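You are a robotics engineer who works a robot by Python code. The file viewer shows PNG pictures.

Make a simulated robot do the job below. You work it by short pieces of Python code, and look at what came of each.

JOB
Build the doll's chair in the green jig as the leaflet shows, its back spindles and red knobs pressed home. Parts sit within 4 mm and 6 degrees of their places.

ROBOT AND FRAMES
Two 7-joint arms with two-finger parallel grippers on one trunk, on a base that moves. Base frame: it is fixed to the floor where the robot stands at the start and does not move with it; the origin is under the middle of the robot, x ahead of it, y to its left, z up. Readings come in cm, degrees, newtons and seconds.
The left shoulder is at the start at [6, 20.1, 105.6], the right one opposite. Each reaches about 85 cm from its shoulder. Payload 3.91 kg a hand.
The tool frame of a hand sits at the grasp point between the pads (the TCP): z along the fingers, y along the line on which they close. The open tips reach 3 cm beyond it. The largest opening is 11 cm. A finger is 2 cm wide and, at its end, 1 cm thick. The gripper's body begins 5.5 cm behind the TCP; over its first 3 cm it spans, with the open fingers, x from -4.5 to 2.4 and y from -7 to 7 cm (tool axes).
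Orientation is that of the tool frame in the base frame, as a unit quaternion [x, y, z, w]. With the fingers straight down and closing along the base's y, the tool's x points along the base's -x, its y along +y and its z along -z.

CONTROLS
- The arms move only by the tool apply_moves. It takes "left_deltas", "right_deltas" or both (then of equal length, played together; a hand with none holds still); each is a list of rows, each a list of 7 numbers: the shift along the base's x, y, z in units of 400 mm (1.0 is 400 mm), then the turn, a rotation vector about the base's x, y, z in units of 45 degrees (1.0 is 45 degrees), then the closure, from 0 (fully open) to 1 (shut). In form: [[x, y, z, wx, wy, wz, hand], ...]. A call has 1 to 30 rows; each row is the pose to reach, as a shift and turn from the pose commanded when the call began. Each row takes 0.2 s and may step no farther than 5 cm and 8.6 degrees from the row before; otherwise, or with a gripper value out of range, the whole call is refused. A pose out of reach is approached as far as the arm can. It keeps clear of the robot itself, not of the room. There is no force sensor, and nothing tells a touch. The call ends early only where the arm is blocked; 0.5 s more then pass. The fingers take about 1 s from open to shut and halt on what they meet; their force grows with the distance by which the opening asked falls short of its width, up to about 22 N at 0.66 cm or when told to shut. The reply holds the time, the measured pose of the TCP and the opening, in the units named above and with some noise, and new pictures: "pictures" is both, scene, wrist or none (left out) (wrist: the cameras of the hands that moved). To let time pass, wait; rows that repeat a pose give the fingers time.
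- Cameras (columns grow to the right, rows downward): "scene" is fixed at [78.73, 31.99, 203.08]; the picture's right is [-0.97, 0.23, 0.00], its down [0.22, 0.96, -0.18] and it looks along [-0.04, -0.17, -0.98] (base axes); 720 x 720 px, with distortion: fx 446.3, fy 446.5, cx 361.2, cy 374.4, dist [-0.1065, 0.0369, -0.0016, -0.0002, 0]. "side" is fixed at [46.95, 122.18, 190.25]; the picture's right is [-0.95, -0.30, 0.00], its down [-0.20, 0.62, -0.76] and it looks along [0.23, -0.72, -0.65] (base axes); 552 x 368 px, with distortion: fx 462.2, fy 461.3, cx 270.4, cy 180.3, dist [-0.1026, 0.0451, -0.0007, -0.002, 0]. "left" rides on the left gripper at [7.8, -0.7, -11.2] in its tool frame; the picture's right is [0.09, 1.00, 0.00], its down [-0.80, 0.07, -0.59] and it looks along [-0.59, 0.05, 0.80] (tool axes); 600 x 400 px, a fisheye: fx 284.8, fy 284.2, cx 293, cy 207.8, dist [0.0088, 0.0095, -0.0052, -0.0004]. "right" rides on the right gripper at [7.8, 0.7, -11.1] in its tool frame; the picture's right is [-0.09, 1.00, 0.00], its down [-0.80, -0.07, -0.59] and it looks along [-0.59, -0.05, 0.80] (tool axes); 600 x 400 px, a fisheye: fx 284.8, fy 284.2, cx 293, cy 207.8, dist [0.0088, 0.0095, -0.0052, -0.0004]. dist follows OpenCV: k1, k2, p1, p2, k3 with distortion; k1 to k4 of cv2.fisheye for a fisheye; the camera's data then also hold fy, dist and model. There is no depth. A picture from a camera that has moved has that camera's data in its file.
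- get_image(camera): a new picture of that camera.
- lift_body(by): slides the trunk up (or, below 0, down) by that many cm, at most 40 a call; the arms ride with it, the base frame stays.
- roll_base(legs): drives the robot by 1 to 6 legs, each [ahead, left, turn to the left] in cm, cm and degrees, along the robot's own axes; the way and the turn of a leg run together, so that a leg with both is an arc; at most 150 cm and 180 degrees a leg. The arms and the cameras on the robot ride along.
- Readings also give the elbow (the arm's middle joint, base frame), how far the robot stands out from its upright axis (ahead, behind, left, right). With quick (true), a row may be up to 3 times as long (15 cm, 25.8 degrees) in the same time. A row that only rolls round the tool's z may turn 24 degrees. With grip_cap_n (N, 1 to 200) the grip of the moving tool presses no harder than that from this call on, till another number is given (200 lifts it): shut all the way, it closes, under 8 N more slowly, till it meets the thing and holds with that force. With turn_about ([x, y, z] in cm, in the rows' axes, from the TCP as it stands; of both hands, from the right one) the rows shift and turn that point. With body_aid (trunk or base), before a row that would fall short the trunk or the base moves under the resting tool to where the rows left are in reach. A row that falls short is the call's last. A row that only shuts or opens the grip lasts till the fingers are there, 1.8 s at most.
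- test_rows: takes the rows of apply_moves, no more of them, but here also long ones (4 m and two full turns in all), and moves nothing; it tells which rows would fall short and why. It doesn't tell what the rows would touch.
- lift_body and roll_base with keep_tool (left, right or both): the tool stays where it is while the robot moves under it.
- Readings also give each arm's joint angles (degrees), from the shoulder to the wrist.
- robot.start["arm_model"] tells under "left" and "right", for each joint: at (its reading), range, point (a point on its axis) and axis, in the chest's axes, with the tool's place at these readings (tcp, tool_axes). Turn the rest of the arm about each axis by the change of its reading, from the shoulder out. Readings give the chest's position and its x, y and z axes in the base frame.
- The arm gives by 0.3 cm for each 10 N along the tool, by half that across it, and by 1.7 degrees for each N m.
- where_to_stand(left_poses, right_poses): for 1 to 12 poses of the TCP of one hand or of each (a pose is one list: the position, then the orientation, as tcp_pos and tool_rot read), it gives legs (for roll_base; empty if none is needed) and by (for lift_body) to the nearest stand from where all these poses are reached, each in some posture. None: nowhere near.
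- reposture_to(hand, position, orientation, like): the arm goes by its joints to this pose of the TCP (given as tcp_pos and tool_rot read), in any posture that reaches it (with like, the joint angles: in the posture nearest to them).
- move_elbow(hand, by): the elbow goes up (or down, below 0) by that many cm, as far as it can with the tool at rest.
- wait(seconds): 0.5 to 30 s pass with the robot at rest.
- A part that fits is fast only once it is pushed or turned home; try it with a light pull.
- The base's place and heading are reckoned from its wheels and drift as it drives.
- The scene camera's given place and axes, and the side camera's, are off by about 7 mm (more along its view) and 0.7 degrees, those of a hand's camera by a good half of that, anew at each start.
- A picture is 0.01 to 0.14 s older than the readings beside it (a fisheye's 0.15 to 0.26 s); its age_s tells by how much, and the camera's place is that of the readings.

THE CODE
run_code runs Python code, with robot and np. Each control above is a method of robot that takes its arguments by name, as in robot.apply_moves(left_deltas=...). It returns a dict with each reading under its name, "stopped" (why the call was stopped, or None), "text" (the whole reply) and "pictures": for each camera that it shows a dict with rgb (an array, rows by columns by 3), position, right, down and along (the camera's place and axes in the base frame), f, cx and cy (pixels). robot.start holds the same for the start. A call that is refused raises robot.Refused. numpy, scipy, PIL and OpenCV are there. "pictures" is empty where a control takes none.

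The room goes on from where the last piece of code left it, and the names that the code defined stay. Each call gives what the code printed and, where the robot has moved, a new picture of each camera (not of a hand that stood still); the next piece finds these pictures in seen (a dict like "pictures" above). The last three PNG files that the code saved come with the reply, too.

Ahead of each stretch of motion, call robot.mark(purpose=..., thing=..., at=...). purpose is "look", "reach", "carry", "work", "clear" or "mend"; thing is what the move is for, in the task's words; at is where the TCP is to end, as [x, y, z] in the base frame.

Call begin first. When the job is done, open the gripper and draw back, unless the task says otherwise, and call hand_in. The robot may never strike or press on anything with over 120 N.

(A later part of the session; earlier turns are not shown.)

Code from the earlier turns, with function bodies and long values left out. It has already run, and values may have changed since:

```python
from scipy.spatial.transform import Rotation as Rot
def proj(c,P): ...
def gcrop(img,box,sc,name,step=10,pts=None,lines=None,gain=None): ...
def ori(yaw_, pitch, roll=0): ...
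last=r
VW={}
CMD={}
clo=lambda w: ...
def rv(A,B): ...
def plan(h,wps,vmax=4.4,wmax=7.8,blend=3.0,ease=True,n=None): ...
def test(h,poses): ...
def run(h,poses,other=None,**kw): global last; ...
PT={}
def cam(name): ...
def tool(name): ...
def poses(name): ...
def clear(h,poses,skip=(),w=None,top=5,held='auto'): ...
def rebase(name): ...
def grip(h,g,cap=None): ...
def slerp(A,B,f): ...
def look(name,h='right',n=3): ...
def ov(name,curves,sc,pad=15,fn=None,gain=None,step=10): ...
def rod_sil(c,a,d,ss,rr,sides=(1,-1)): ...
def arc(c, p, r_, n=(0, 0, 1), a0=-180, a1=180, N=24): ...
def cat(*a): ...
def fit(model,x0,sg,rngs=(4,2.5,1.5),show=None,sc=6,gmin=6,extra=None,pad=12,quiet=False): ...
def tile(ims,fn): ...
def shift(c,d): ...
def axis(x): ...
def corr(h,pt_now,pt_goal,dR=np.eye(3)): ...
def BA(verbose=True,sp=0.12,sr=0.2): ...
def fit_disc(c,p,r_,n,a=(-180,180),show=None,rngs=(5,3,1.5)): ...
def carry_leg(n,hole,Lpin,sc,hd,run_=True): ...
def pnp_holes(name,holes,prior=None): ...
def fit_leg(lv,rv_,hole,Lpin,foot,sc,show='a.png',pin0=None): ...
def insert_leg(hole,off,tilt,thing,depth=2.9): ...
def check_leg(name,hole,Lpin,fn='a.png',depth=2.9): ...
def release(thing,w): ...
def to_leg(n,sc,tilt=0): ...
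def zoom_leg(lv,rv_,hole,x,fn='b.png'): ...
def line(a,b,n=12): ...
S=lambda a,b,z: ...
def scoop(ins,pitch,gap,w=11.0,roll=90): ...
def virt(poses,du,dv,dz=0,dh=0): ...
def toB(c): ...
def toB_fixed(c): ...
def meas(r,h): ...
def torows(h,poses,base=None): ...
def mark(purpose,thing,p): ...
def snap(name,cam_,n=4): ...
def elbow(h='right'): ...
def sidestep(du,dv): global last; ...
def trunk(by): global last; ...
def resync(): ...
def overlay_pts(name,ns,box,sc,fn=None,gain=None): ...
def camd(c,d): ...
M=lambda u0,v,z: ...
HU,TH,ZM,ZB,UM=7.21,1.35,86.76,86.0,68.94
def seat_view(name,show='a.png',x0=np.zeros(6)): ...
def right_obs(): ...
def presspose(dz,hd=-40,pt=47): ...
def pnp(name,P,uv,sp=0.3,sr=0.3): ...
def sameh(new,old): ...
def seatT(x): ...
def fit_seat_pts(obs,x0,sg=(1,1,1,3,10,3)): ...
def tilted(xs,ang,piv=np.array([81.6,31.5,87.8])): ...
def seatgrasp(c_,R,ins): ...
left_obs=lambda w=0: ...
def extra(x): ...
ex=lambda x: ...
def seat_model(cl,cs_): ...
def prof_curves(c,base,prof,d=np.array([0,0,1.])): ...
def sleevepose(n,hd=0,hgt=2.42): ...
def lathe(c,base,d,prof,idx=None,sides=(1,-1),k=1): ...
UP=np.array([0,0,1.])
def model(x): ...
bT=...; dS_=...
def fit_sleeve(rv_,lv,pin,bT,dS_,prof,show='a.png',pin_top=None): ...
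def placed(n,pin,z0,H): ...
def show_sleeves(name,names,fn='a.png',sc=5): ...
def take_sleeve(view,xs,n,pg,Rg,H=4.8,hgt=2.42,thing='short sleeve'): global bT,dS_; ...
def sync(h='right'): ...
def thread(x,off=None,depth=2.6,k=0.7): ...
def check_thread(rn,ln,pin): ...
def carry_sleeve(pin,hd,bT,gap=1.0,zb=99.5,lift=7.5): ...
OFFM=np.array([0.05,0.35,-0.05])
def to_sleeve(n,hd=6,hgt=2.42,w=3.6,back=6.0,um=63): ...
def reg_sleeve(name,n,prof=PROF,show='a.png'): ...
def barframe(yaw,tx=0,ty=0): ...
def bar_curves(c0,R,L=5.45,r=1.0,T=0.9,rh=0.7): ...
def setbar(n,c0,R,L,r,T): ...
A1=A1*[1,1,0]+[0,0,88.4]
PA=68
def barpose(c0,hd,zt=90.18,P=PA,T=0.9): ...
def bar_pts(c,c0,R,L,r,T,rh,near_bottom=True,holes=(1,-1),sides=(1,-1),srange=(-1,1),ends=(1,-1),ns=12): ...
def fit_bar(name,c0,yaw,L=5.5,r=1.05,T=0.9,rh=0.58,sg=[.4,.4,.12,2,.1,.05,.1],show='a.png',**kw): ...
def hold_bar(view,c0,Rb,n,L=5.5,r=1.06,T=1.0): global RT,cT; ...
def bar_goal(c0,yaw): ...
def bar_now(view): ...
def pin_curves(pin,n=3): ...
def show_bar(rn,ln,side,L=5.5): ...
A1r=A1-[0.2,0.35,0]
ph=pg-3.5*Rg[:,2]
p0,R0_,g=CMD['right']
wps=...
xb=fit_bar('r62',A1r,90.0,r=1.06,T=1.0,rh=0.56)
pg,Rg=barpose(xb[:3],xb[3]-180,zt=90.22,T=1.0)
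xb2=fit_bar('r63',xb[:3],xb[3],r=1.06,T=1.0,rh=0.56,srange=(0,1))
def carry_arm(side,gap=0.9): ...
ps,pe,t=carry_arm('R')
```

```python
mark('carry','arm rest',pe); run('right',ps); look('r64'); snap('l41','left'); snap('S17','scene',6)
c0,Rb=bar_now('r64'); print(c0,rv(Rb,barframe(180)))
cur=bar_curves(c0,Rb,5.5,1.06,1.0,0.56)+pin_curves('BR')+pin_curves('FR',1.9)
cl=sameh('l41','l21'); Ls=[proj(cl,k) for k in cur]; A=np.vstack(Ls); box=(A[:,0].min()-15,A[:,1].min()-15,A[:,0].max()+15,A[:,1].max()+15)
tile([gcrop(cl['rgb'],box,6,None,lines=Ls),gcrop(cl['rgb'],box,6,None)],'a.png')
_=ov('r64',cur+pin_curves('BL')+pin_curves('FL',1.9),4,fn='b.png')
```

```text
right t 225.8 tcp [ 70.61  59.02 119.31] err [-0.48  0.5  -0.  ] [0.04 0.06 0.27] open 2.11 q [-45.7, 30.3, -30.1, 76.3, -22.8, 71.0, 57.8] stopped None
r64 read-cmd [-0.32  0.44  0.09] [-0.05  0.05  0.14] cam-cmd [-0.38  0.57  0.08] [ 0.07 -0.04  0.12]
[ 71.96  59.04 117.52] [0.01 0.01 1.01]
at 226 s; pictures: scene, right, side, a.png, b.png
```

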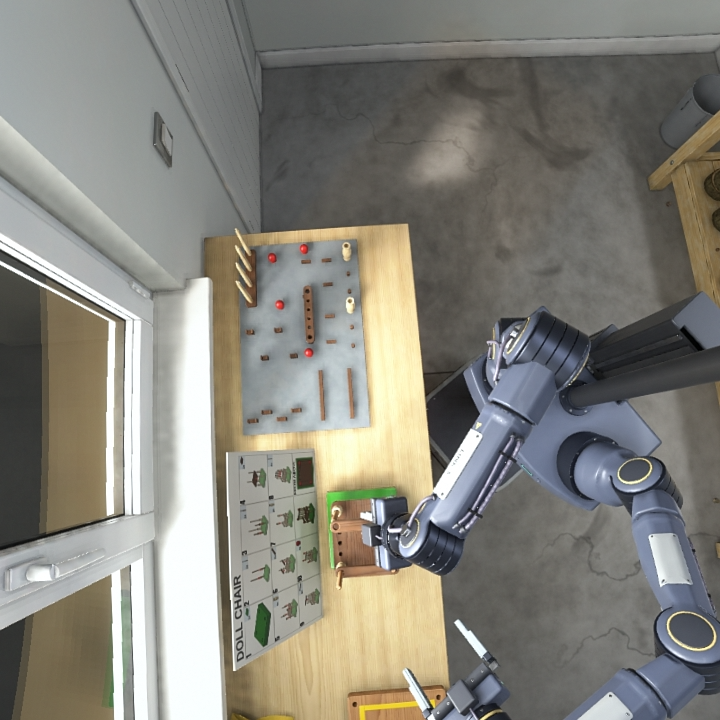

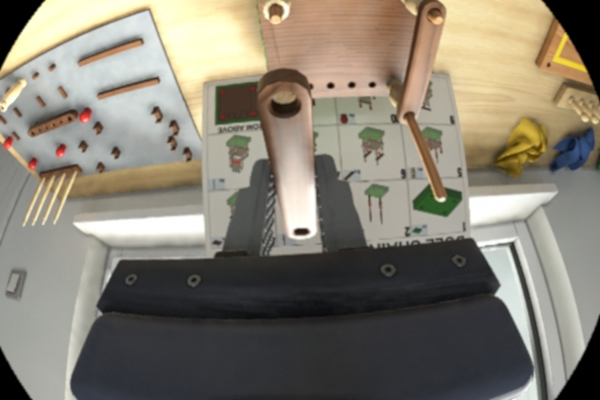

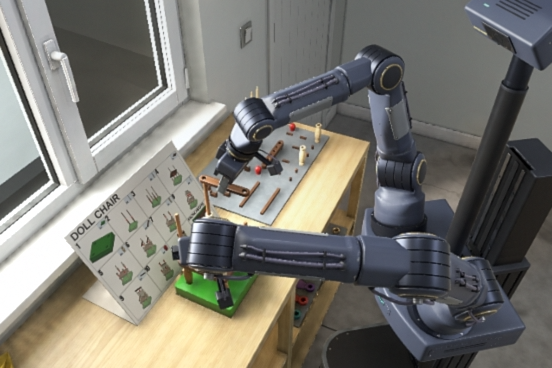

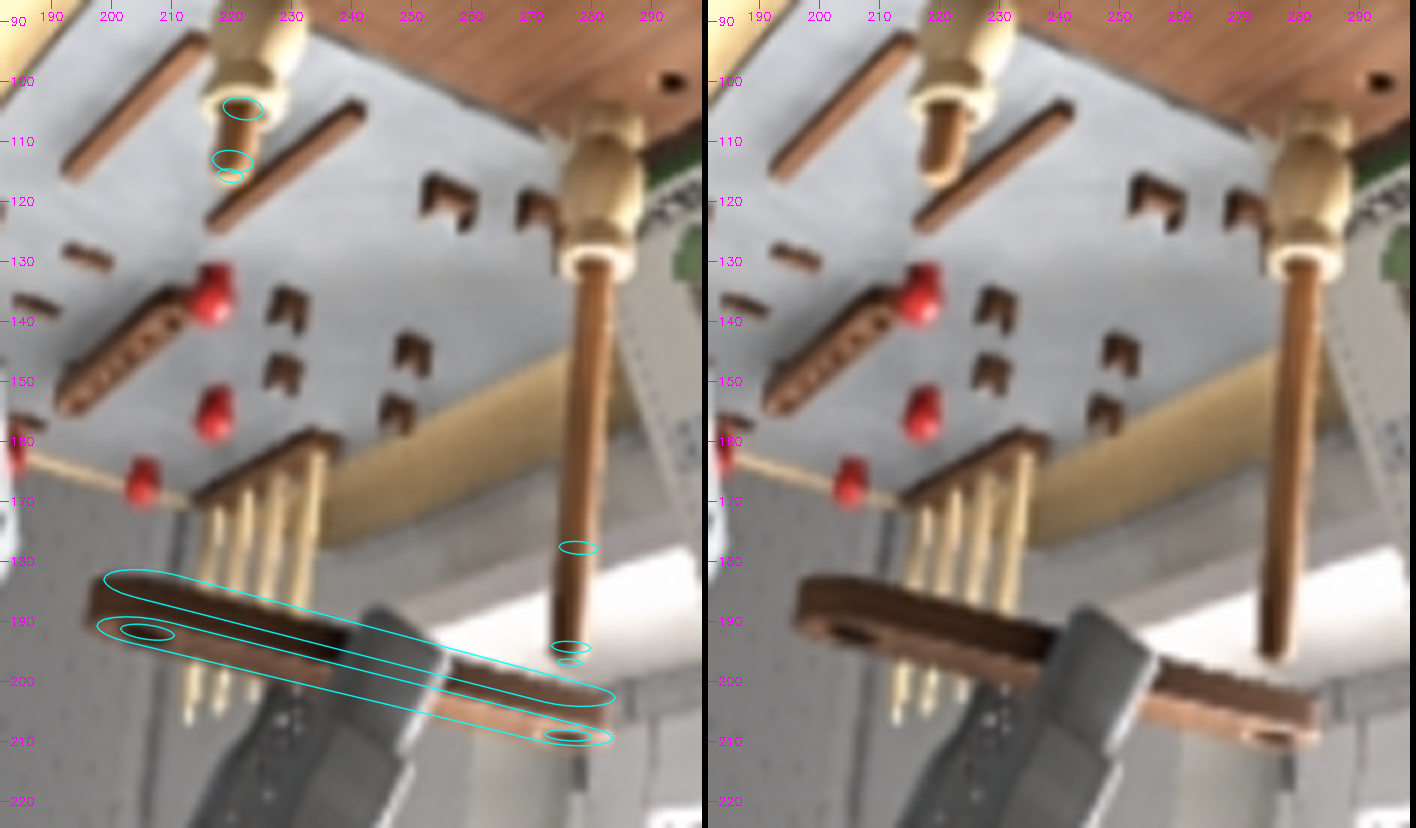

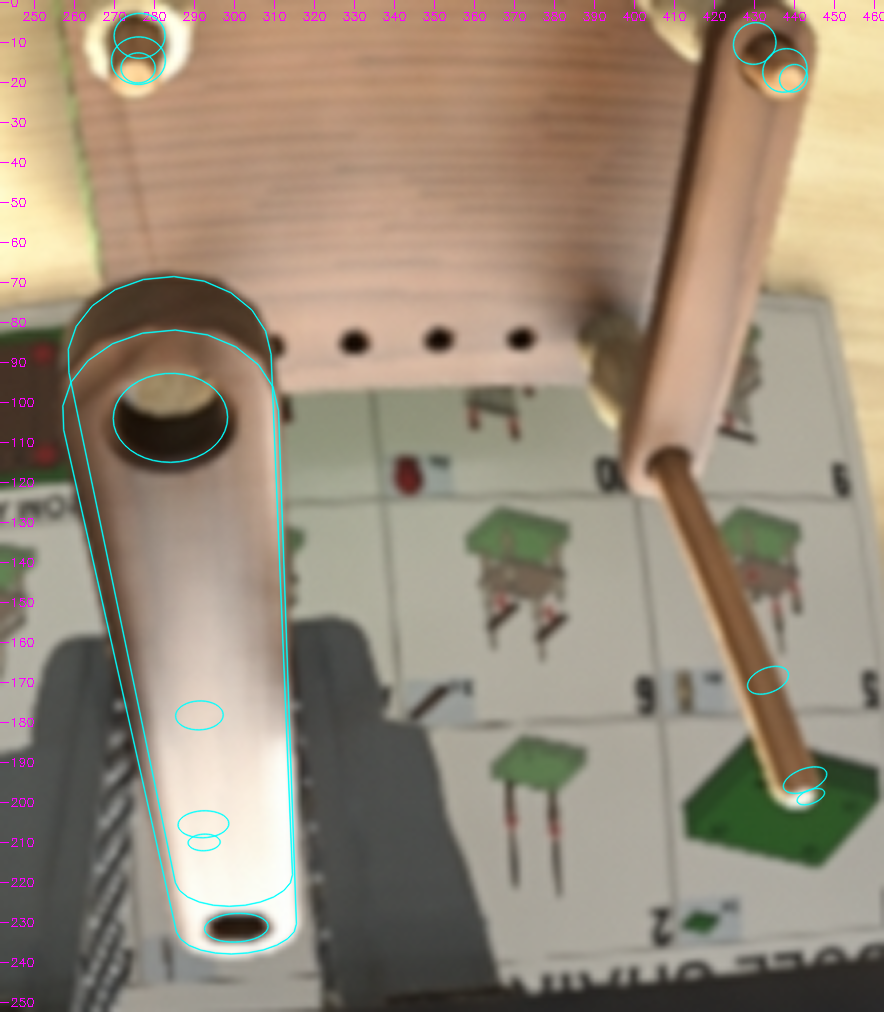

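```python
rebase('r64'); pgo,Rgo=corr('right',c0,c0+[0.48,-0.63,-0.6],Rot.from_euler('z',-0.2,degrees=True).as_matrix())
run('right',plan('right',[(pgo,Rgo)],vmax=1.0)); look('r65'); snap('l42','left')
def show_hover(rn,ln,side):
    c0,Rb=bar_now(rn); print(c0,rv(Rb,barframe(180)),'far hole - pin',c0-5.5*Rb[:,0]-PT['pB'+side])
    cur=bar_curves(c0,Rb,5.5,1.06,1.0,0.56)+pin_curves('B'+side)+pin_curves('F'+side,1.9)
    cl=sameh(ln,'l21'); Ls=[proj(cl,k) for k in cur]; u=proj(cl,PT['pB'+side][None])[0]; box=(u[0]-20,u[1]-25,u[0]+20,u[1]+22)
    tile([gcrop(cl['rgb'],box,12,None,lines=Ls),gcrop(cl['rgb'],box,12,None),ov(rn,cur,3)],'a.png'); return c0
c0=show_hover('r65','l42','R')
```

```text
right t 227.6 tcp [ 71.11  58.14 118.69] err [-0.11 -0.27 -0.1 ] [-0.06  0.04  0.21] open 2.11 q [-45.0, 29.4, -30.4, 78.2, -23.1, 69.4, 57.3] stopped None
r65 read-cmd [-0.11 -0.27 -0.09] [-0.06  0.04  0.21] cam-cmd [-0.09 -0.27 -0.16] [ 0.07 -0.02  0.22]
[ 72.33  58.15 116.79] [0.01 0.02 1.02] far hole - pin [ 0.08 -0.36  1.25]
at 228 s; pictures: scene, right, side, a.png
```

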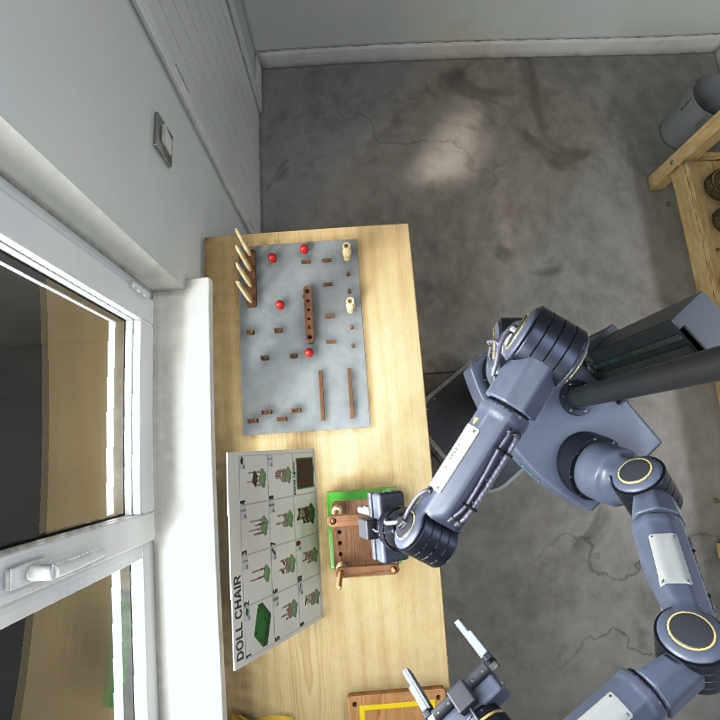

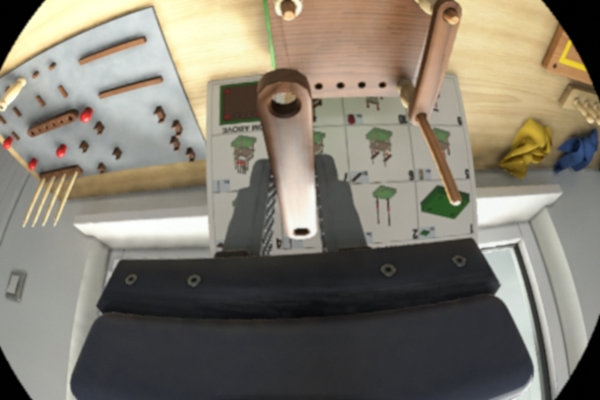

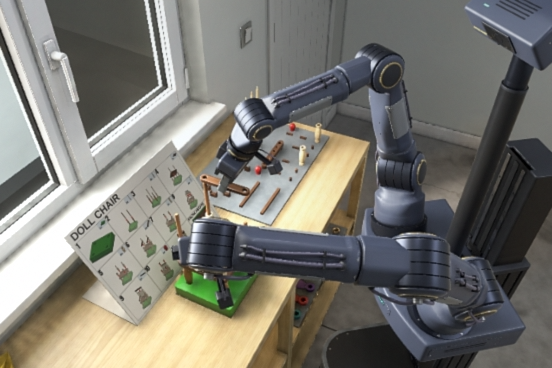

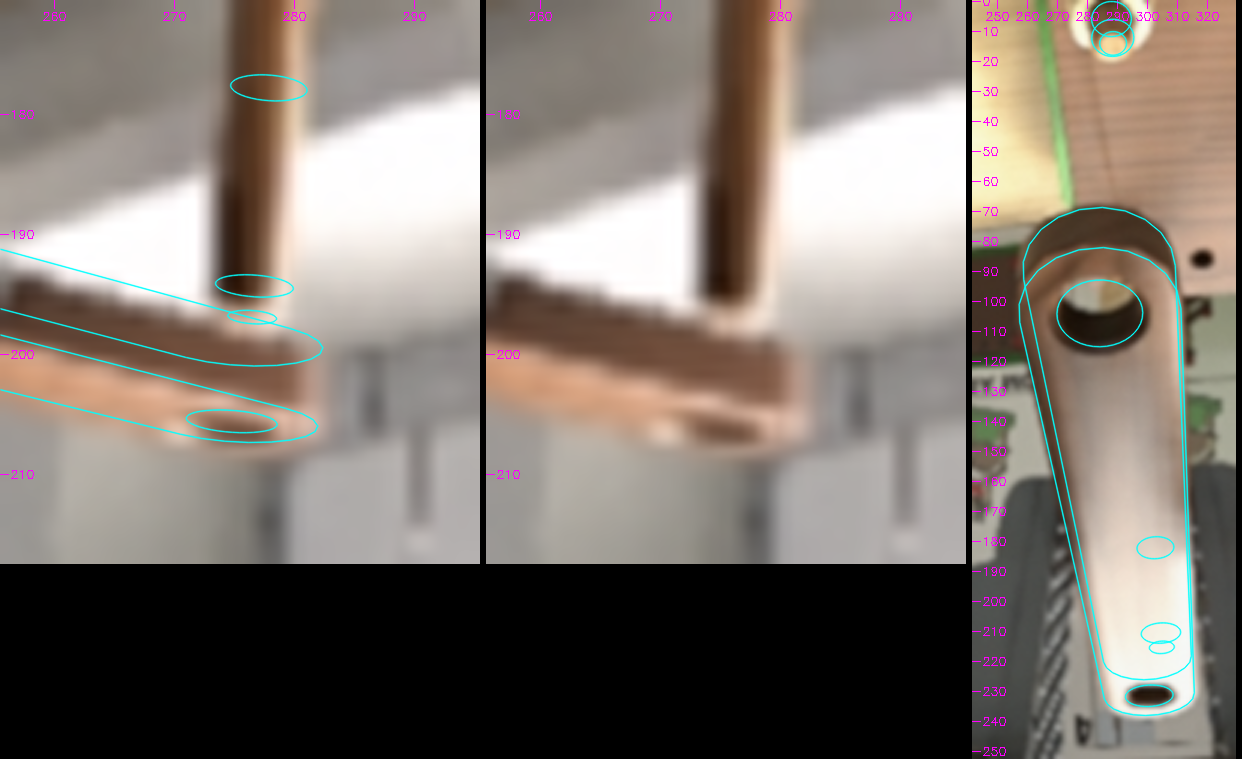

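```python
rebase('r65'); p,R,_=CMD['right']; goal=p+[-0.14,0.28,0]
run('right',[(goal+[0,0,-0.1],R,1.0)]); snap('tmp','right',2); pm,Rm=tool('tmp'); e=pm-goal; print('left over',e)
if np.hypot(*e[:2])<0.25:
    d=-0.5*e*[1,1,0]
    run('right',[(goal+d+[0,0,-dz],R,1.0) for dz in(0.5,1.1,2.0,3.1)]); look('r66'); snap('l43','left'); show_bar('r66','l43','R')
```

```text
right t 228.6 tcp [ 70.93  58.27 118.59] err [-0.05 -0.16  0.02] [-0.06  0.03 -0.01] open 2.11 q [-45.3, 29.6, -30.4, 78.2, -23.1, 69.4, 57.7] stopped None
left over [-0.   -0.13 -0.12]
right t 229.8 tcp [ 71.15  58.26 115.48] err [ 0.17 -0.23 -0.09] [-0.06  0.03 -0.01] open 2.11 q [-44.2, 30.8, -30.5, 82.0, -23.3, 64.3, 58.9] stopped None
r66 read-cmd [ 0.18 -0.24 -0.05] [-0.06  0.03 -0.01] cam-cmd [ 0.26 -0.08 -0.03] [ 0.04 -0.15 -0.02]
[ 72.41  58.33 113.65] [ 0.   -0.04  1.01]
at 230 s; pictures: scene, right, side, a.png
```

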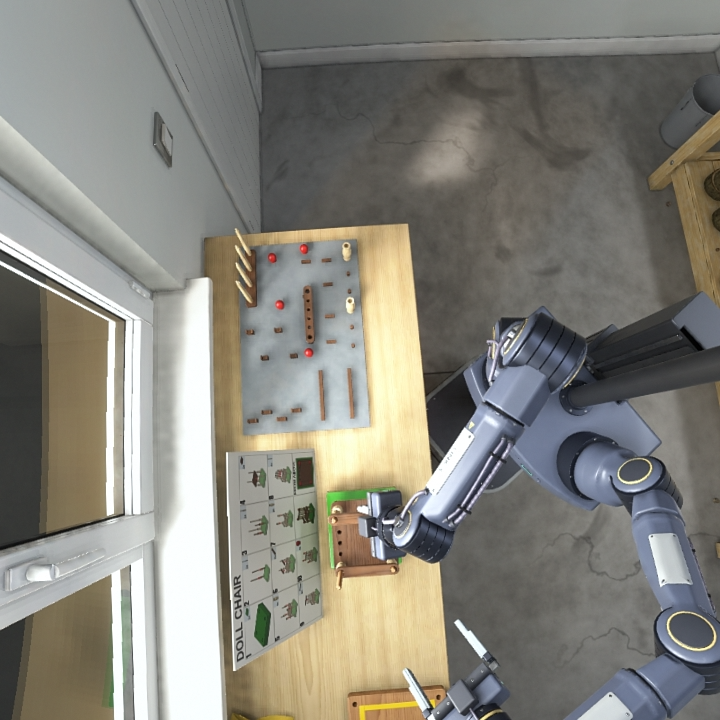

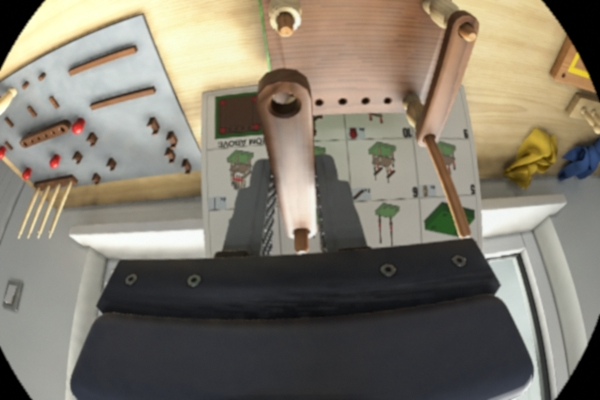

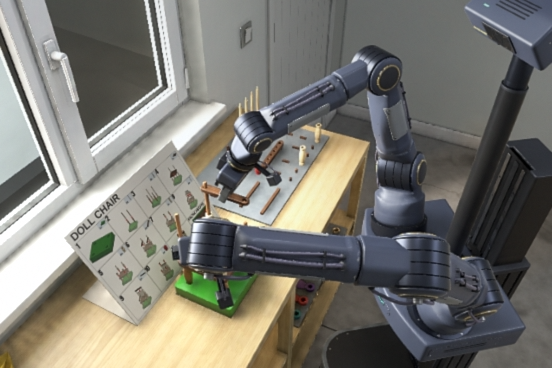

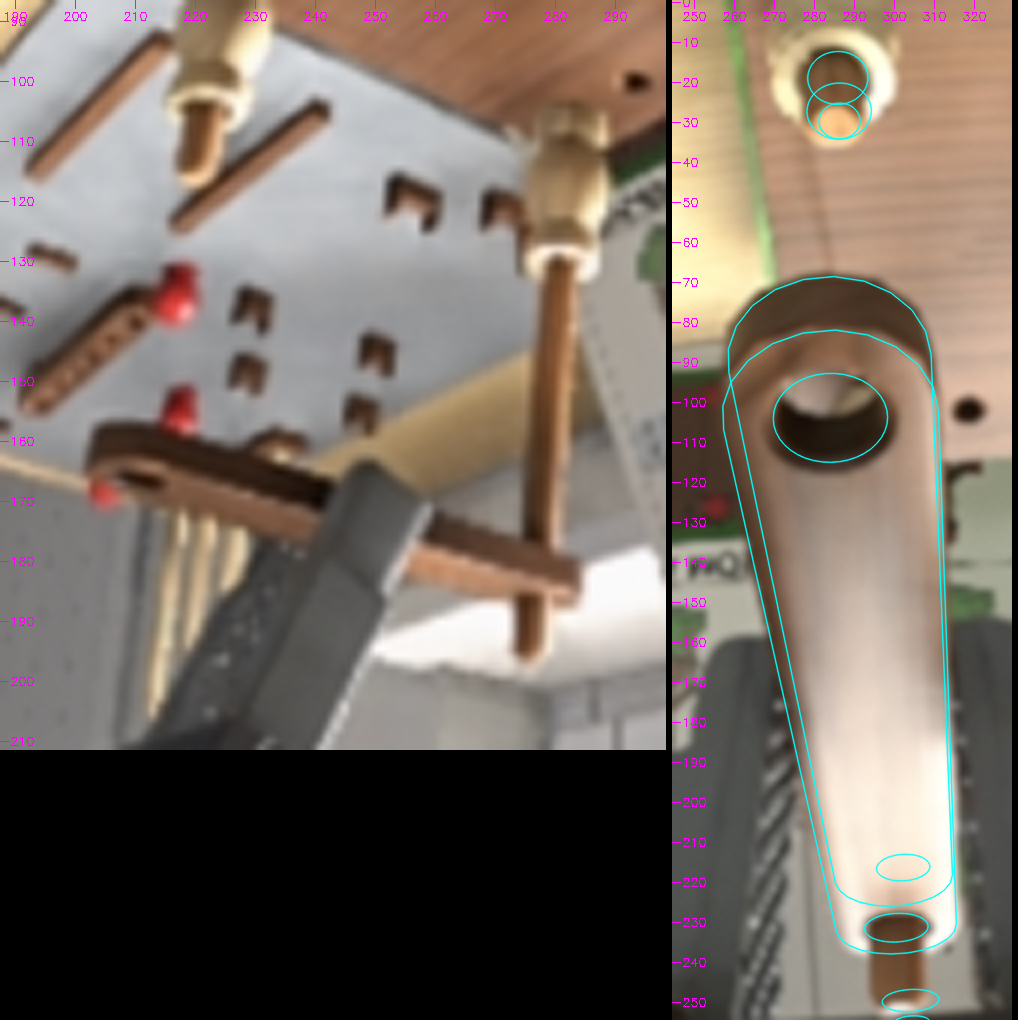

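```python
p,R,_=CMD['right']; d=np.array([0.0,0.1,0]); z0=113.65
ps=[(p+d+[0,0,z-z0],R,1.0) for z in(112.6,110.6,108.8,107.7,107.0,106.3,105.7,105.38)]
run('right',ps); look('r67'); snap('l44','left'); show_bar('r67','l44','R')
```

```text
right t 232.3 tcp [ 71.13  58.33 107.04] err [ 0.15 -0.26 -0.26] [-0.06  0.03 -0.01] open 2.11 q [-42.9, 36.3, -32.5, 91.2, -22.7, 50.0, 62.2] stopped None
r67 read-cmd [ 0.13 -0.25 -0.24] [-0.06  0.03 -0.01] cam-cmd [ 0.26 -0.02 -0.1 ] [ 0.02 -0.08  0.07]
[ 72.39  58.45 105.25] [-0.01 -0.    1.05]
at 233 s; pictures: scene, right, side, a.png
```

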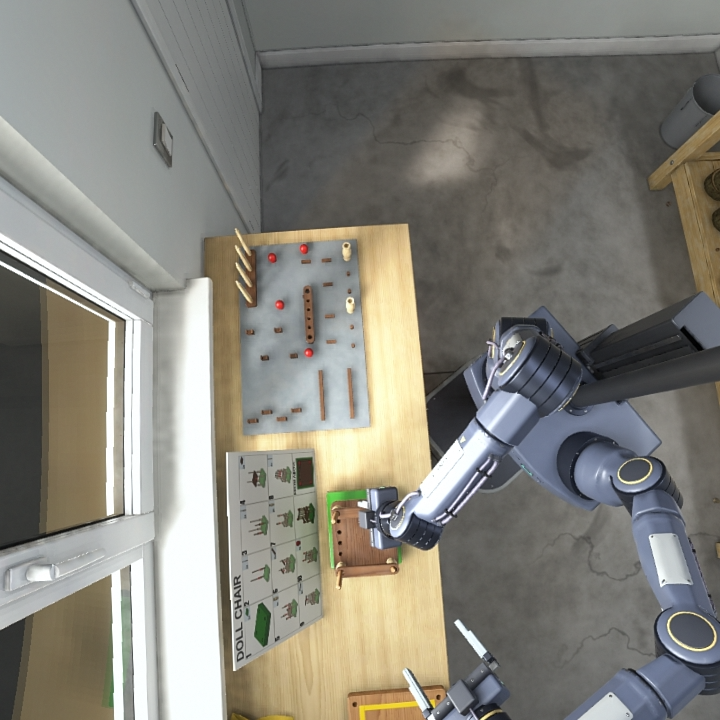

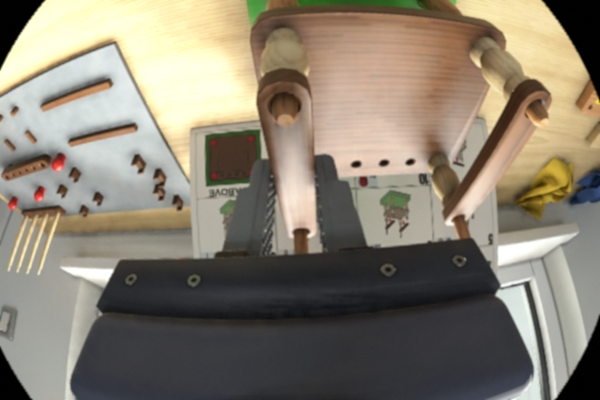

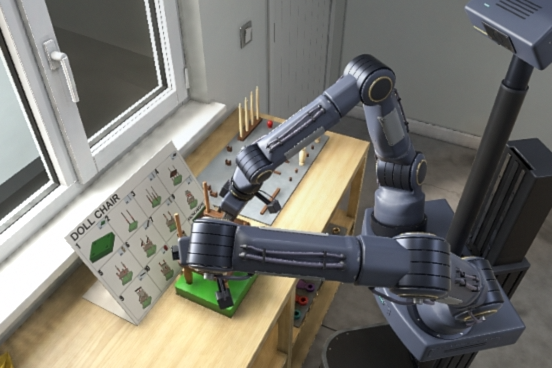

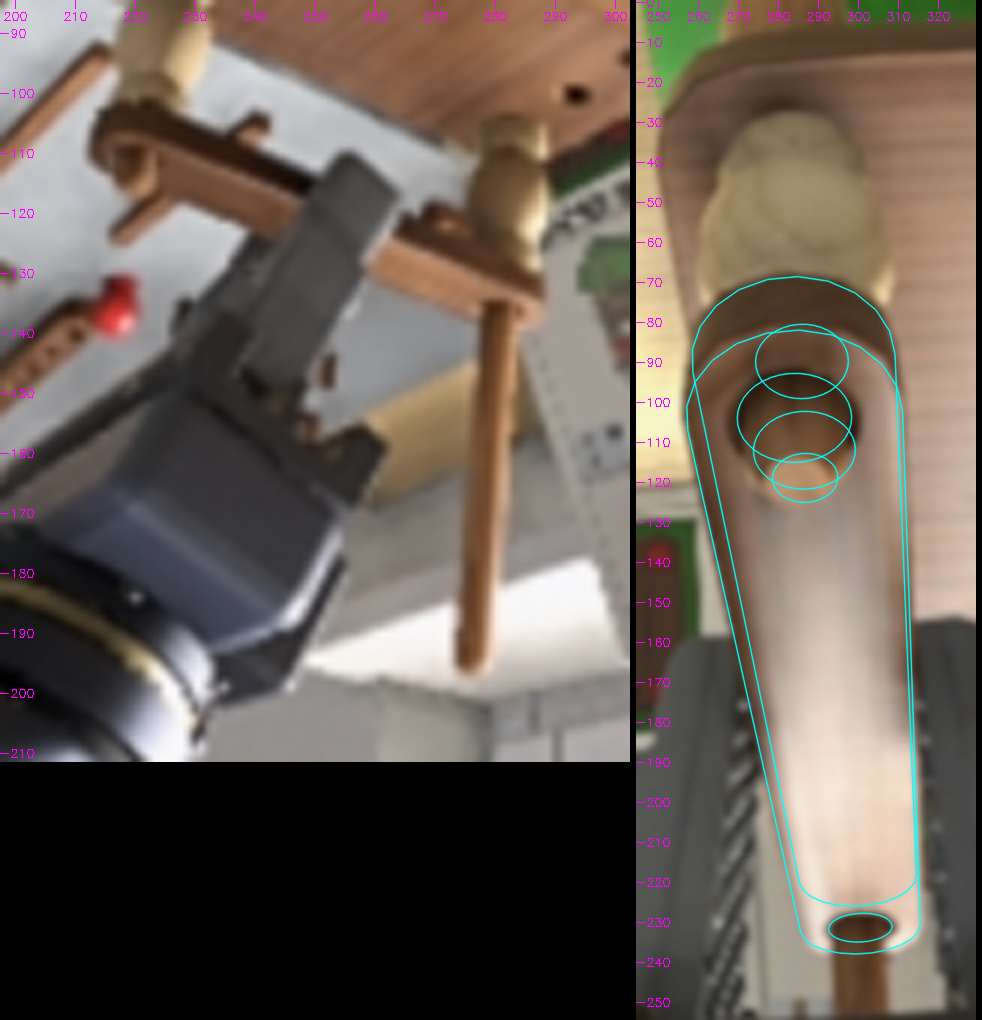

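```python
release('arm rest',3.6); snap('r68','right'); setbar('aR',[72.35,58.47,105.3],barframe(0.8),5.5,1.06,1.0)
def longprof(H,hc=0.9,rb=1.14,rn=0.8): return [(0,.98),(hc,.98),(hc+.35,rn),(hc+.35+(H/2-hc-.35)*.5,rn+(rb-rn)*.78),(H/2,rb),(H-hc-.35-(H/2-hc-.35)*.5,rn+(rb-rn)*.78),(H-hc-.35,rn),(H-hc,.98),(H,.98)]
def model(x):
    pr=longprof(*x[:4]); out=[]
    for nm,n,b in(('r47','t1',x[4:6]),('r51','t4',x[6:8]),('r43','t4',x[6:8]),('r47','t4',x[6:8]),('r51','t1',x[4:6])):
        c=cam(nm); b=np.r_[b,ZM]; out.append((c,cat(lathe(c,b,UP,pr,range(8),k=2),arc(c,b,0.98,UP,-60,60,6),arc(c,b+x[0]*UP,0.98,UP,110,250,6))))
    return out
xl=fit(model,[7.6,1.0,1.14,0.8,*PT['t1'][:2],*PT['t4'][:2]],[.3,.3,.1,.1,.2,.2,.2,.2],show='a.png',sc=5,rngs=(4,3,2,1.5))
```

```text
right t 233.3 tcp [ 71.21  58.38 107.23] err [ 0.23 -0.2  -0.07] [-0.06  0.03 -0.01] open 3.63 q [-42.8, 36.4, -32.4, 91.0, -22.6, 50.2, 62.1] stopped None
fit [ 7.55  0.64  1.18  0.8  72.6  -6.31 72.36  8.74] sd [0.01 0.02 0.01 0.01 0.03 0.01 0.02 0.01] [(43, 0.32), (43, 0.53), (36, 0.49), (37, 0.57), (36, 0.43)]
at 233 s; pictures: scene, right, side, a.png
```

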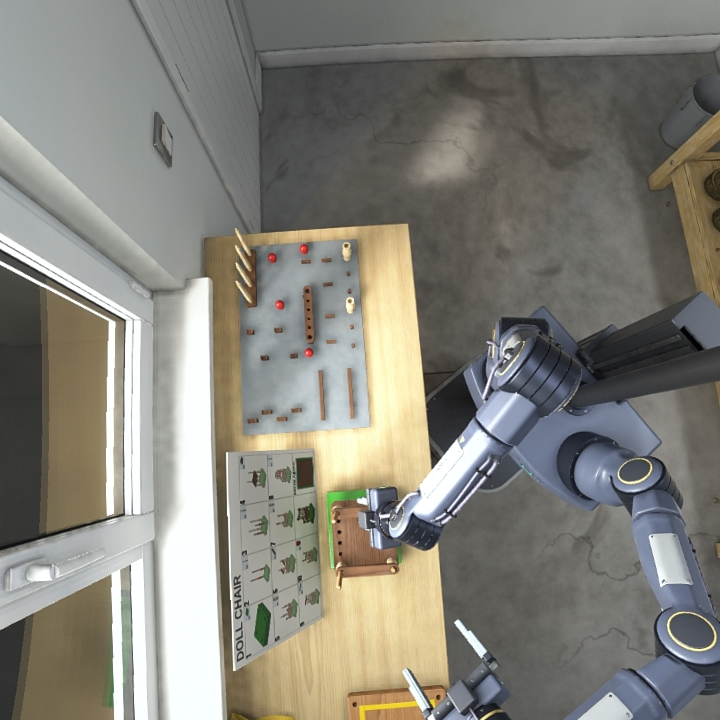

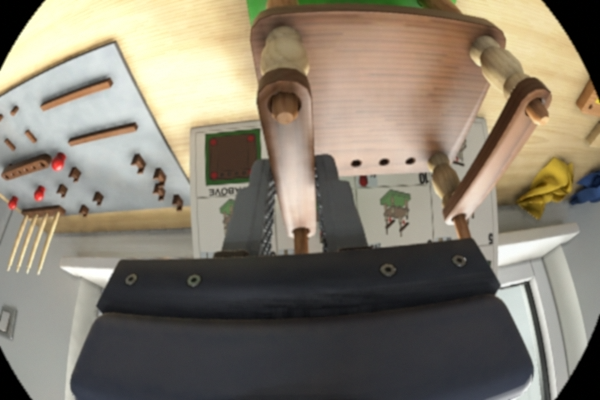

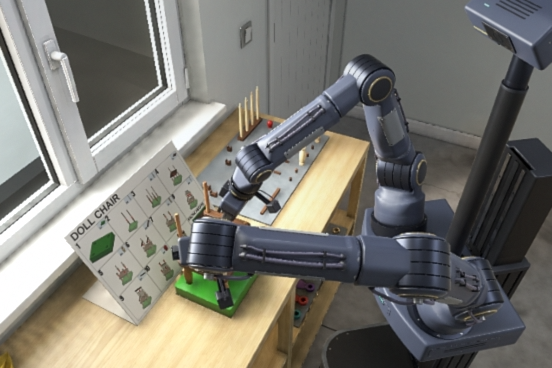

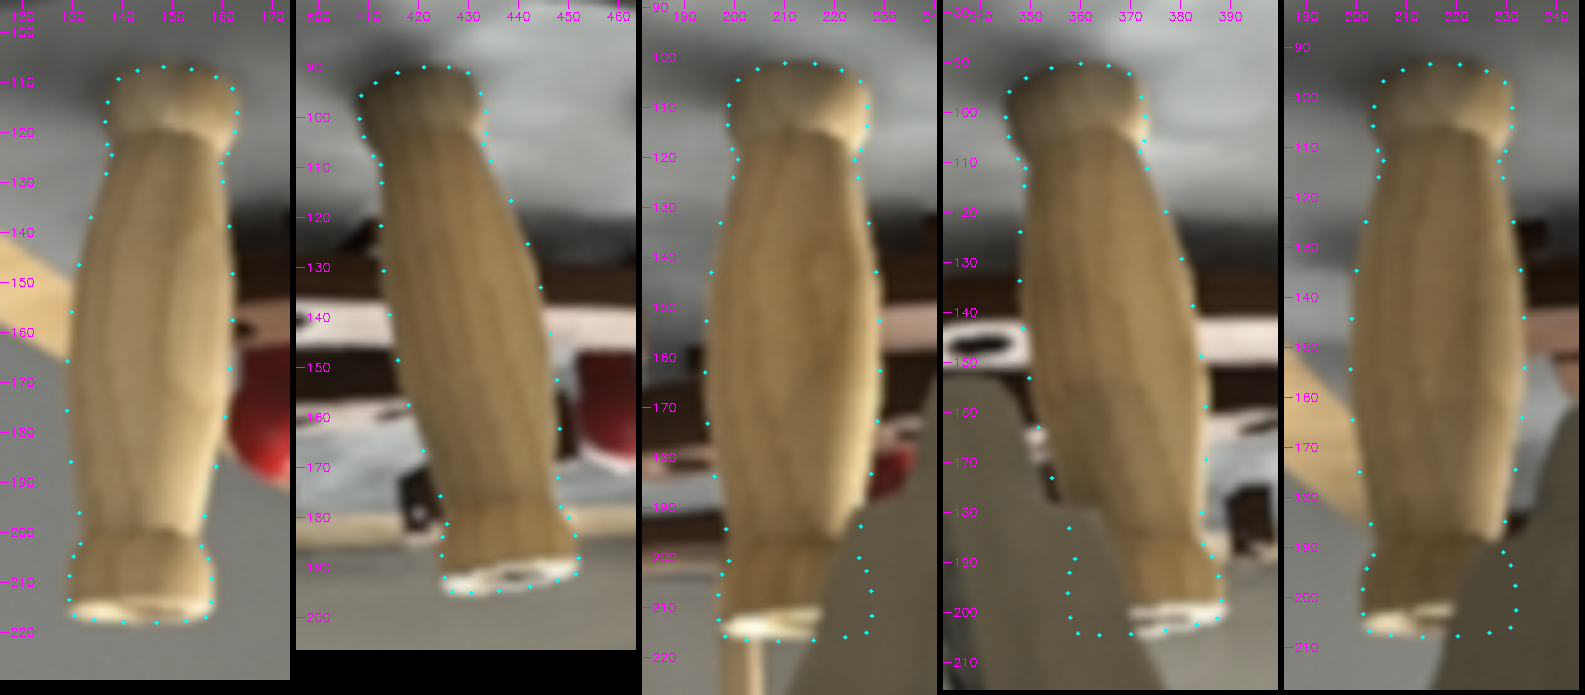

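```python
HL=7.55; PROFL=longprof(HL,0.75,1.15,0.8)
PT['t1'][:2]=xl[4:6]; PT['t4'][:2]=xl[6:8]
sync(); p0,R0_,g=CMD['right']
pg,Rg=sleevepose('t4',6,HL/2); ph=pg-4.5*Rg[:,2]+[0,0,1.0]-OFFM
wps=[(p0-4.5*R0_[:,2],R0_),(p0+[-3,-6,6.5],ori(1,66,180)),((66,30,107),ori(4,54,180)),(ph+[-2,3,3.5],ori(6,46,180)),(ph,Rg,clo(3.6))]
ps=plan('right',wps,blend=2.5); clear('right',ps,w=3.6,top=6,held=None); t=test('right',ps+[(pg,Rg,clo(3.6))]); print(t)
if 'every row' in t:
    mark('reach','long sleeve',pg); run('right',ps); look('r69'); xs=reg_sleeve('r69','t4',PROFL)
```

```text
sync [ 0.32 -0.14 -0.07] [-0.04 -0.03  0.03]
clear: [(('finger', 'aR'), np.float64(0.73), 0), (('finger', 't4'), np.float64(0.75), 14), (('finger', 'legjFR'), np.float64(3.06), 1), (('finger', 'sFR'), np.float64(3.84), 0), (('body', 'legjBR'), np.float64(4.1), 0), (('finger', 'legjBR'), np.float64(4.58), 0)] rows 15
every row is in reach
right t 237.5 tcp [67.94  7.86 96.03] err [-0.14 -0.09  0.2 ] [ 0.04  0.19 -0.08] open 3.63 q [-29.8, -62.9, -80.6, 133.6, -108.0, 31.6, 33.6] stopped None
r69 read-cmd [-0.14 -0.09  0.2 ] [ 0.08  0.2  -0.18] cam-cmd [-0.3  -0.12  0.19] [ 0.09  0.05 -0.17]
fit [ 0.2   0.29 -0.16] sd [0.06 0.01 0.03] [(43, 0.48)]
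at 238 s; pictures: scene, right, side, a.png
```

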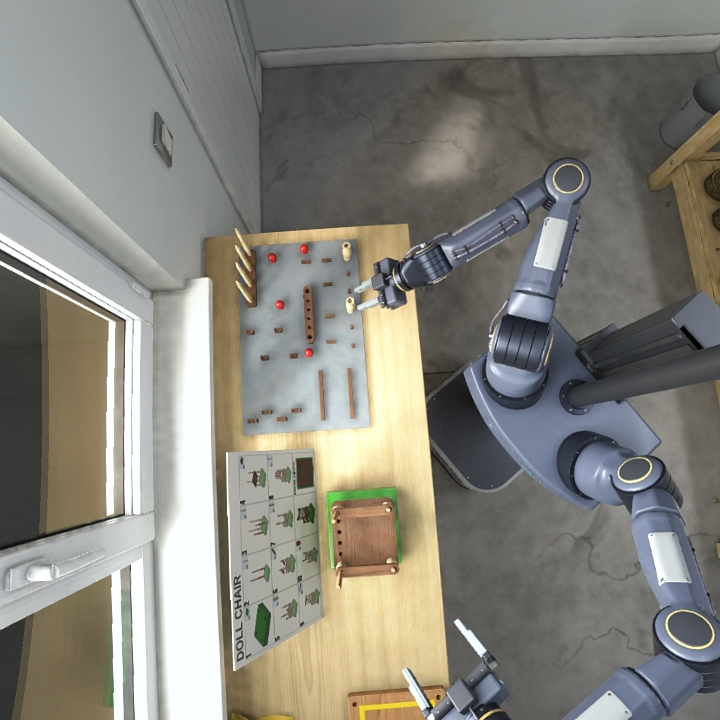

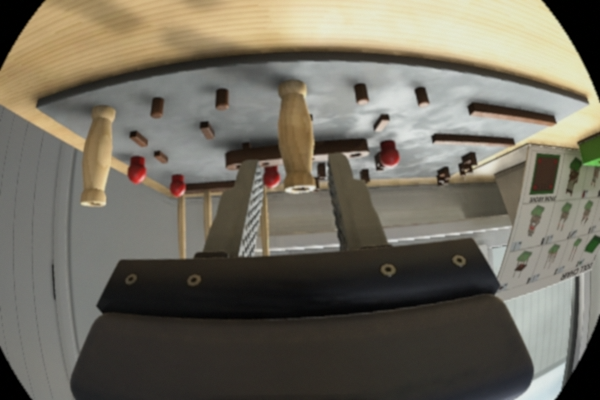

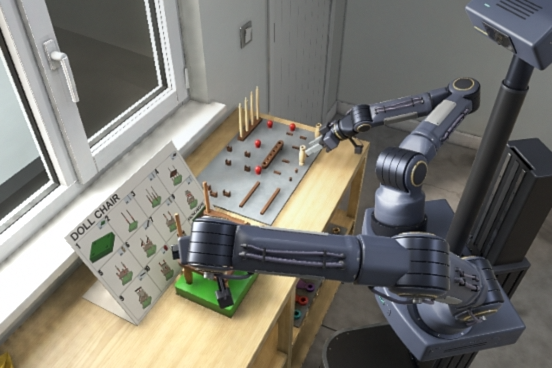

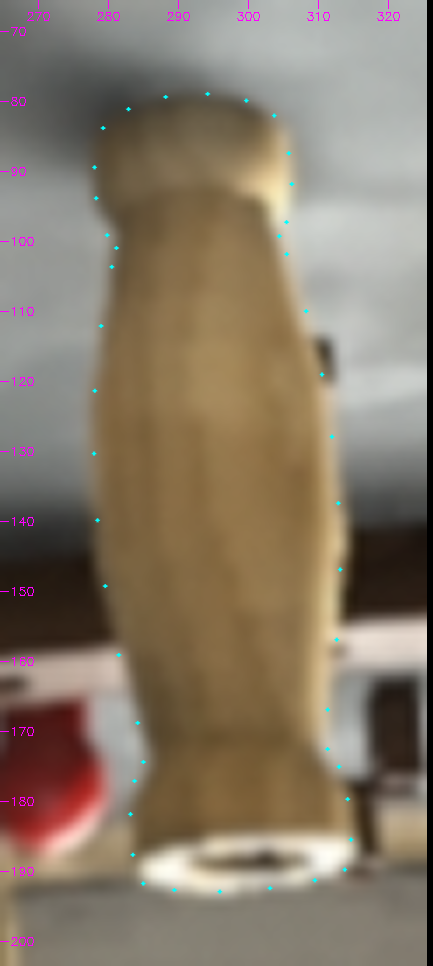

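```python
def fit_sleeveL(rv_,lv,pin,bT,dS_,prof,show='a.png'):
    cr=cam(rv_); cl=sameh(lv,'l21'); p,R=tool(rv_); b0=p+R@bT; d0=R@dS_; P0=PT['p'+pin]; H=prof[-1][0]; n=len(prof)-1
    def model(x):
        b=x[:3]; d=axis(x[3:5]); P=x[5:8]; c2=shift(cr,x[8:11])
        pinm=lambda c:cat(rod_sil(c,P,UP,np.linspace(-3.5,-0.7,6),x[11]),arc(c,P,0.3,UP,120,240,4))
        return [(c2,cat(lathe(c2,b,d,prof,[0,2,3,4,5],k=3),arc(c2,b,0.98,d,-60,60,6),pinm(c2))),
                (cl,cat(lathe(cl,b,d,prof,[0,n-1],k=3),arc(cl,b,0.98,d,-70,70,8),arc(cl,b+H*d,0.98,d,N=12),pinm(cl)))]
    def extra(x):
        pb=(x[:3]-x[8:11]+0.5*H*axis(x[3:5])-p)@R
        return [pb[1]/0.03,(axis(x[3:5])@R)[1]/0.01]
    x=fit(model,[*b0,np.degrees(d0[0]),np.degrees(d0[1]),*P0,0,0,0,0.48],[.4,.4,.4,1.5,1.5,.25,.25,.1,.3,.3,.3,.02],extra=extra,show=show,sc=8,rngs=(5,3,2,1.5))
    print('bottom-pin',x[:3]-x[5:8],'tilt',x[3:5],'pin moved',x[5:8]-P0,'predicted',b0-P0); return x
PT['pBL']=np.array([77.62,70.74,115.42]); PT['pBR']=np.array([77.74,58.52,115.48])
take_sleeve('r69',xs,'t4',pg,Rg,H=HL,hgt=HL/2,thing='long sleeve'); print(last['right_opening']); sync()
if abs(last['right_opening']-2.2)<0.15:
    ps,t=carry_sleeve('BL',36,bT,gap=0.8,zb=105.3,lift=5)
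    if 'every row' in t:
        mark('carry','long sleeve',ps[-1][0]-[0,0,11]); run('right',ps)
        look('r70'); snap('l45','left')
        x=fit_sleeveL('r70','l45','BL',bT,dS_,PROFL)
```

```text
clear: [(('finger', 't4'), np.float64(0.4), 1), (('finger', 'stubs'), np.float64(1.72), 3), (('finger', 'mat'), np.float64(2.01), 3), (('finger', 'bench'), np.float64(2.77), 3)] rows 4
right t 239.3 tcp [71.27  8.21 91.5 ] err [-0.03 -0.41 -0.1 ] [ 0.15 -0.16  0.07] open 3.63 q [-40.8, -69.1, -89.3, 129.2, -122.2, 34.9, 40.9] stopped None
right t 240.0 tcp [71.3   8.23 91.51] err [-0.   -0.4  -0.09] [ 0.07 -0.06 -0.08] open 2.19 q [-40.9, -69.0, -89.3, 129.2, -122.2, 35.0, 40.9] stopped None
2.19
sync [-0.09 -0.31  0.01] [ 0.07 -0.12 -0.02]
clear: [(('held', 'legjBL'), np.float64(0.87), 17), (('finger', 'legjBL'), np.float64(2.98), 17), (('held', 'mat'), np.float64(3.14), 0), (('held', 'legjBR'), np.float64(3.39), 14), (('held', 'stubs'), np.float64(3.87), 0), (('held', 'bench'), np.float64(3.9), 0)] rows 18
every row is in reach
clear: [(('held', 'legjBL'), np.float64(-1.57), 1), (('held', 'aL'), np.float64(-0.06), 3), (('finger', 'legjBL'), np.float64(0.49), 1), (('held', 'sBL'), np.float64(1.84), 3), (('finger', 'aL'), np.float64(2.01), 3), (('body', 'legjBL'), np.float64(2.29), 3)] rows 4
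right t 244.9 tcp [ 76.98  69.89 121.12] err [ 0.22 -0.23  0.06] [ 0.22 -0.09 -0.16] open 2.19 q [-39.5, 35.7, -25.0, 72.5, -25.9, 38.9, 30.2] stopped None
r70 read-cmd [ 0.22 -0.23  0.06] [ 0.22 -0.09 -0.16] cam-cmd [ 0.21 -0.06  0.13] [ 0.31 -0.25 -0.05]
fit [ 77.56  70.57 116.38  -0.35   0.28  77.47  70.73 115.31  -0.58  -0.22   0.22   0.43] sd [0.09 0.08 0.04 0.3  0.23 0.1  0.08 0.04 0.12 0.1  0.07 0.01] [(48, 0.35), (48, 0.27)]
bottom-pin [ 0.1  -0.16  1.07] tilt [-0.35  0.28] pin moved [-0.15 -0.01 -0.11] predicted [ 0.23 -0.12  0.9 ]
at 245 s; pictures: scene, right, side, a.png
```

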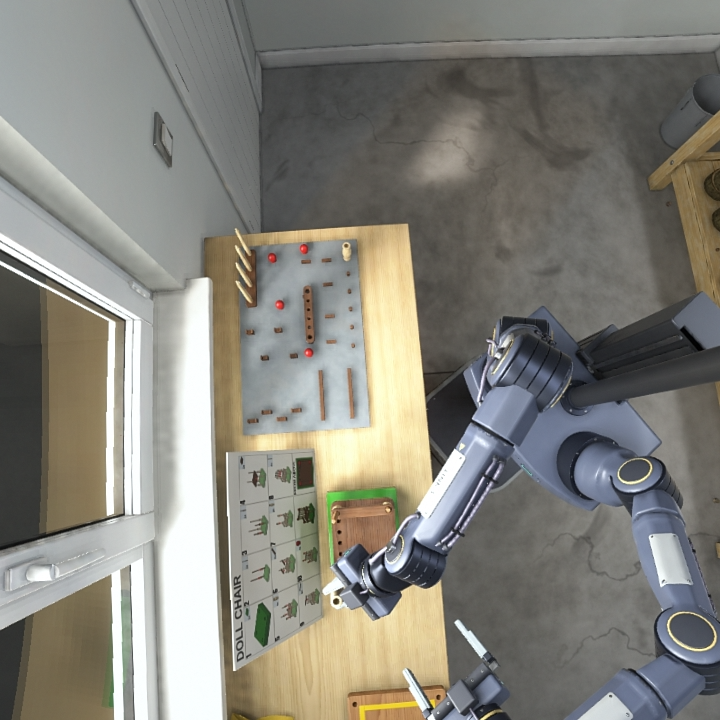

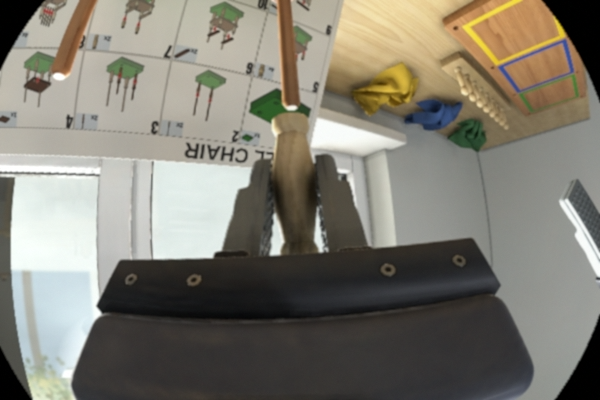

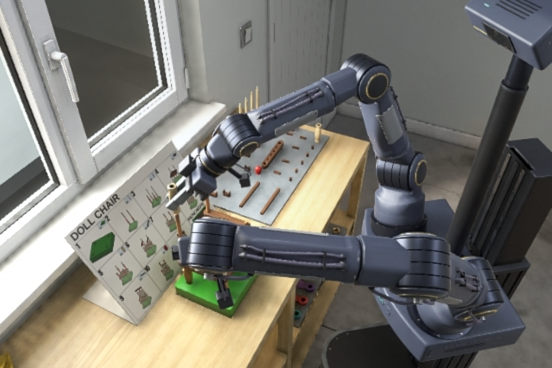

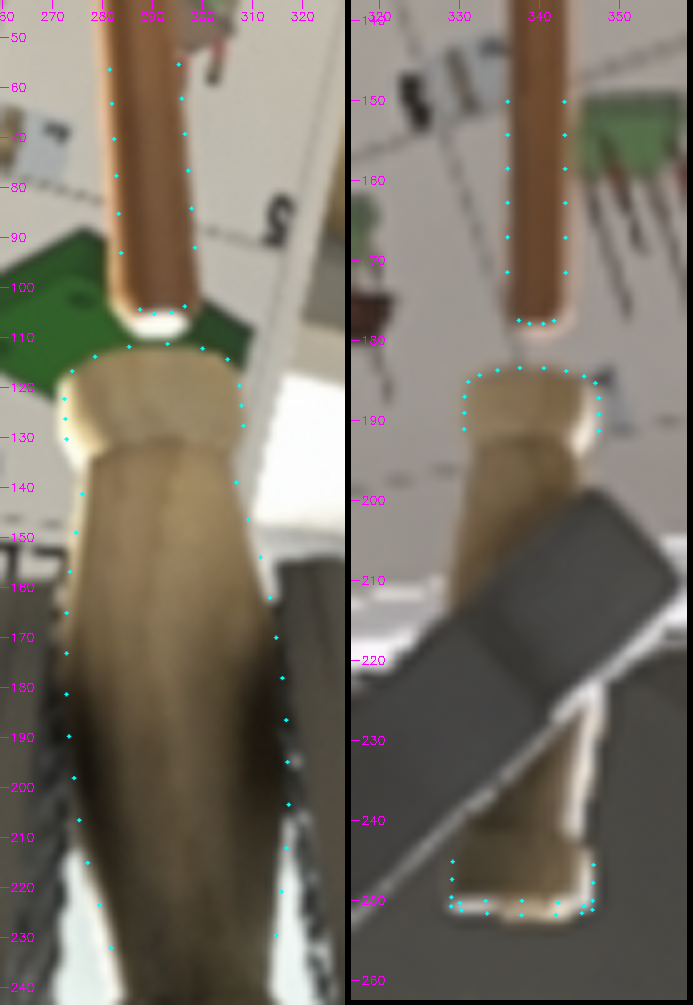

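```python
bz=thread(x,(0.02,-0.16))
check_thread('r71','l46','BL')
p,R,_=CMD['right']; print(bz,(tool('r71')[0]+tool('r71')[1]@bT)); ps=plan('right',[(p+[0,0,105.3-bz],R)],vmax=2.2); clear('right',ps,w=2.3,top=7); print(test('right',ps))
```

```text
right t 246.9 tcp [ 76.78  70.22 117.61] err [ 0.02 -0.04  0.22] [ 0.08  0.19 -0.16] open 2.19 q [-39.4, 37.6, -26.0, 76.2, -26.5, 34.0, 32.7] stopped None
r71 read-cmd [-0.02  0.01  0.25] [ 0.08  0.19 -0.16] cam-cmd [-0.12  0.16  0.33] [-0.01  0.09 -0.1 ]
112.71237433297958 [ 77.52  70.99 112.84]
clear: [(('held', 'legjBL'), np.float64(-1.7), 2), (('held', 'aL'), np.float64(-0.22), 4), (('finger', 'legjBL'), np.float64(0.58), 1), (('held', 'sBL'), np.float64(1.68), 4), (('finger', 'aL'), np.float64(1.84), 4), (('body', 'legjBL'), np.float64(2.12), 4), (('finger', 'sBL'), np.float64(3.74), 4)] rows 5
every row is in reach
at 247 s; pictures: scene, right, side, a.png
```

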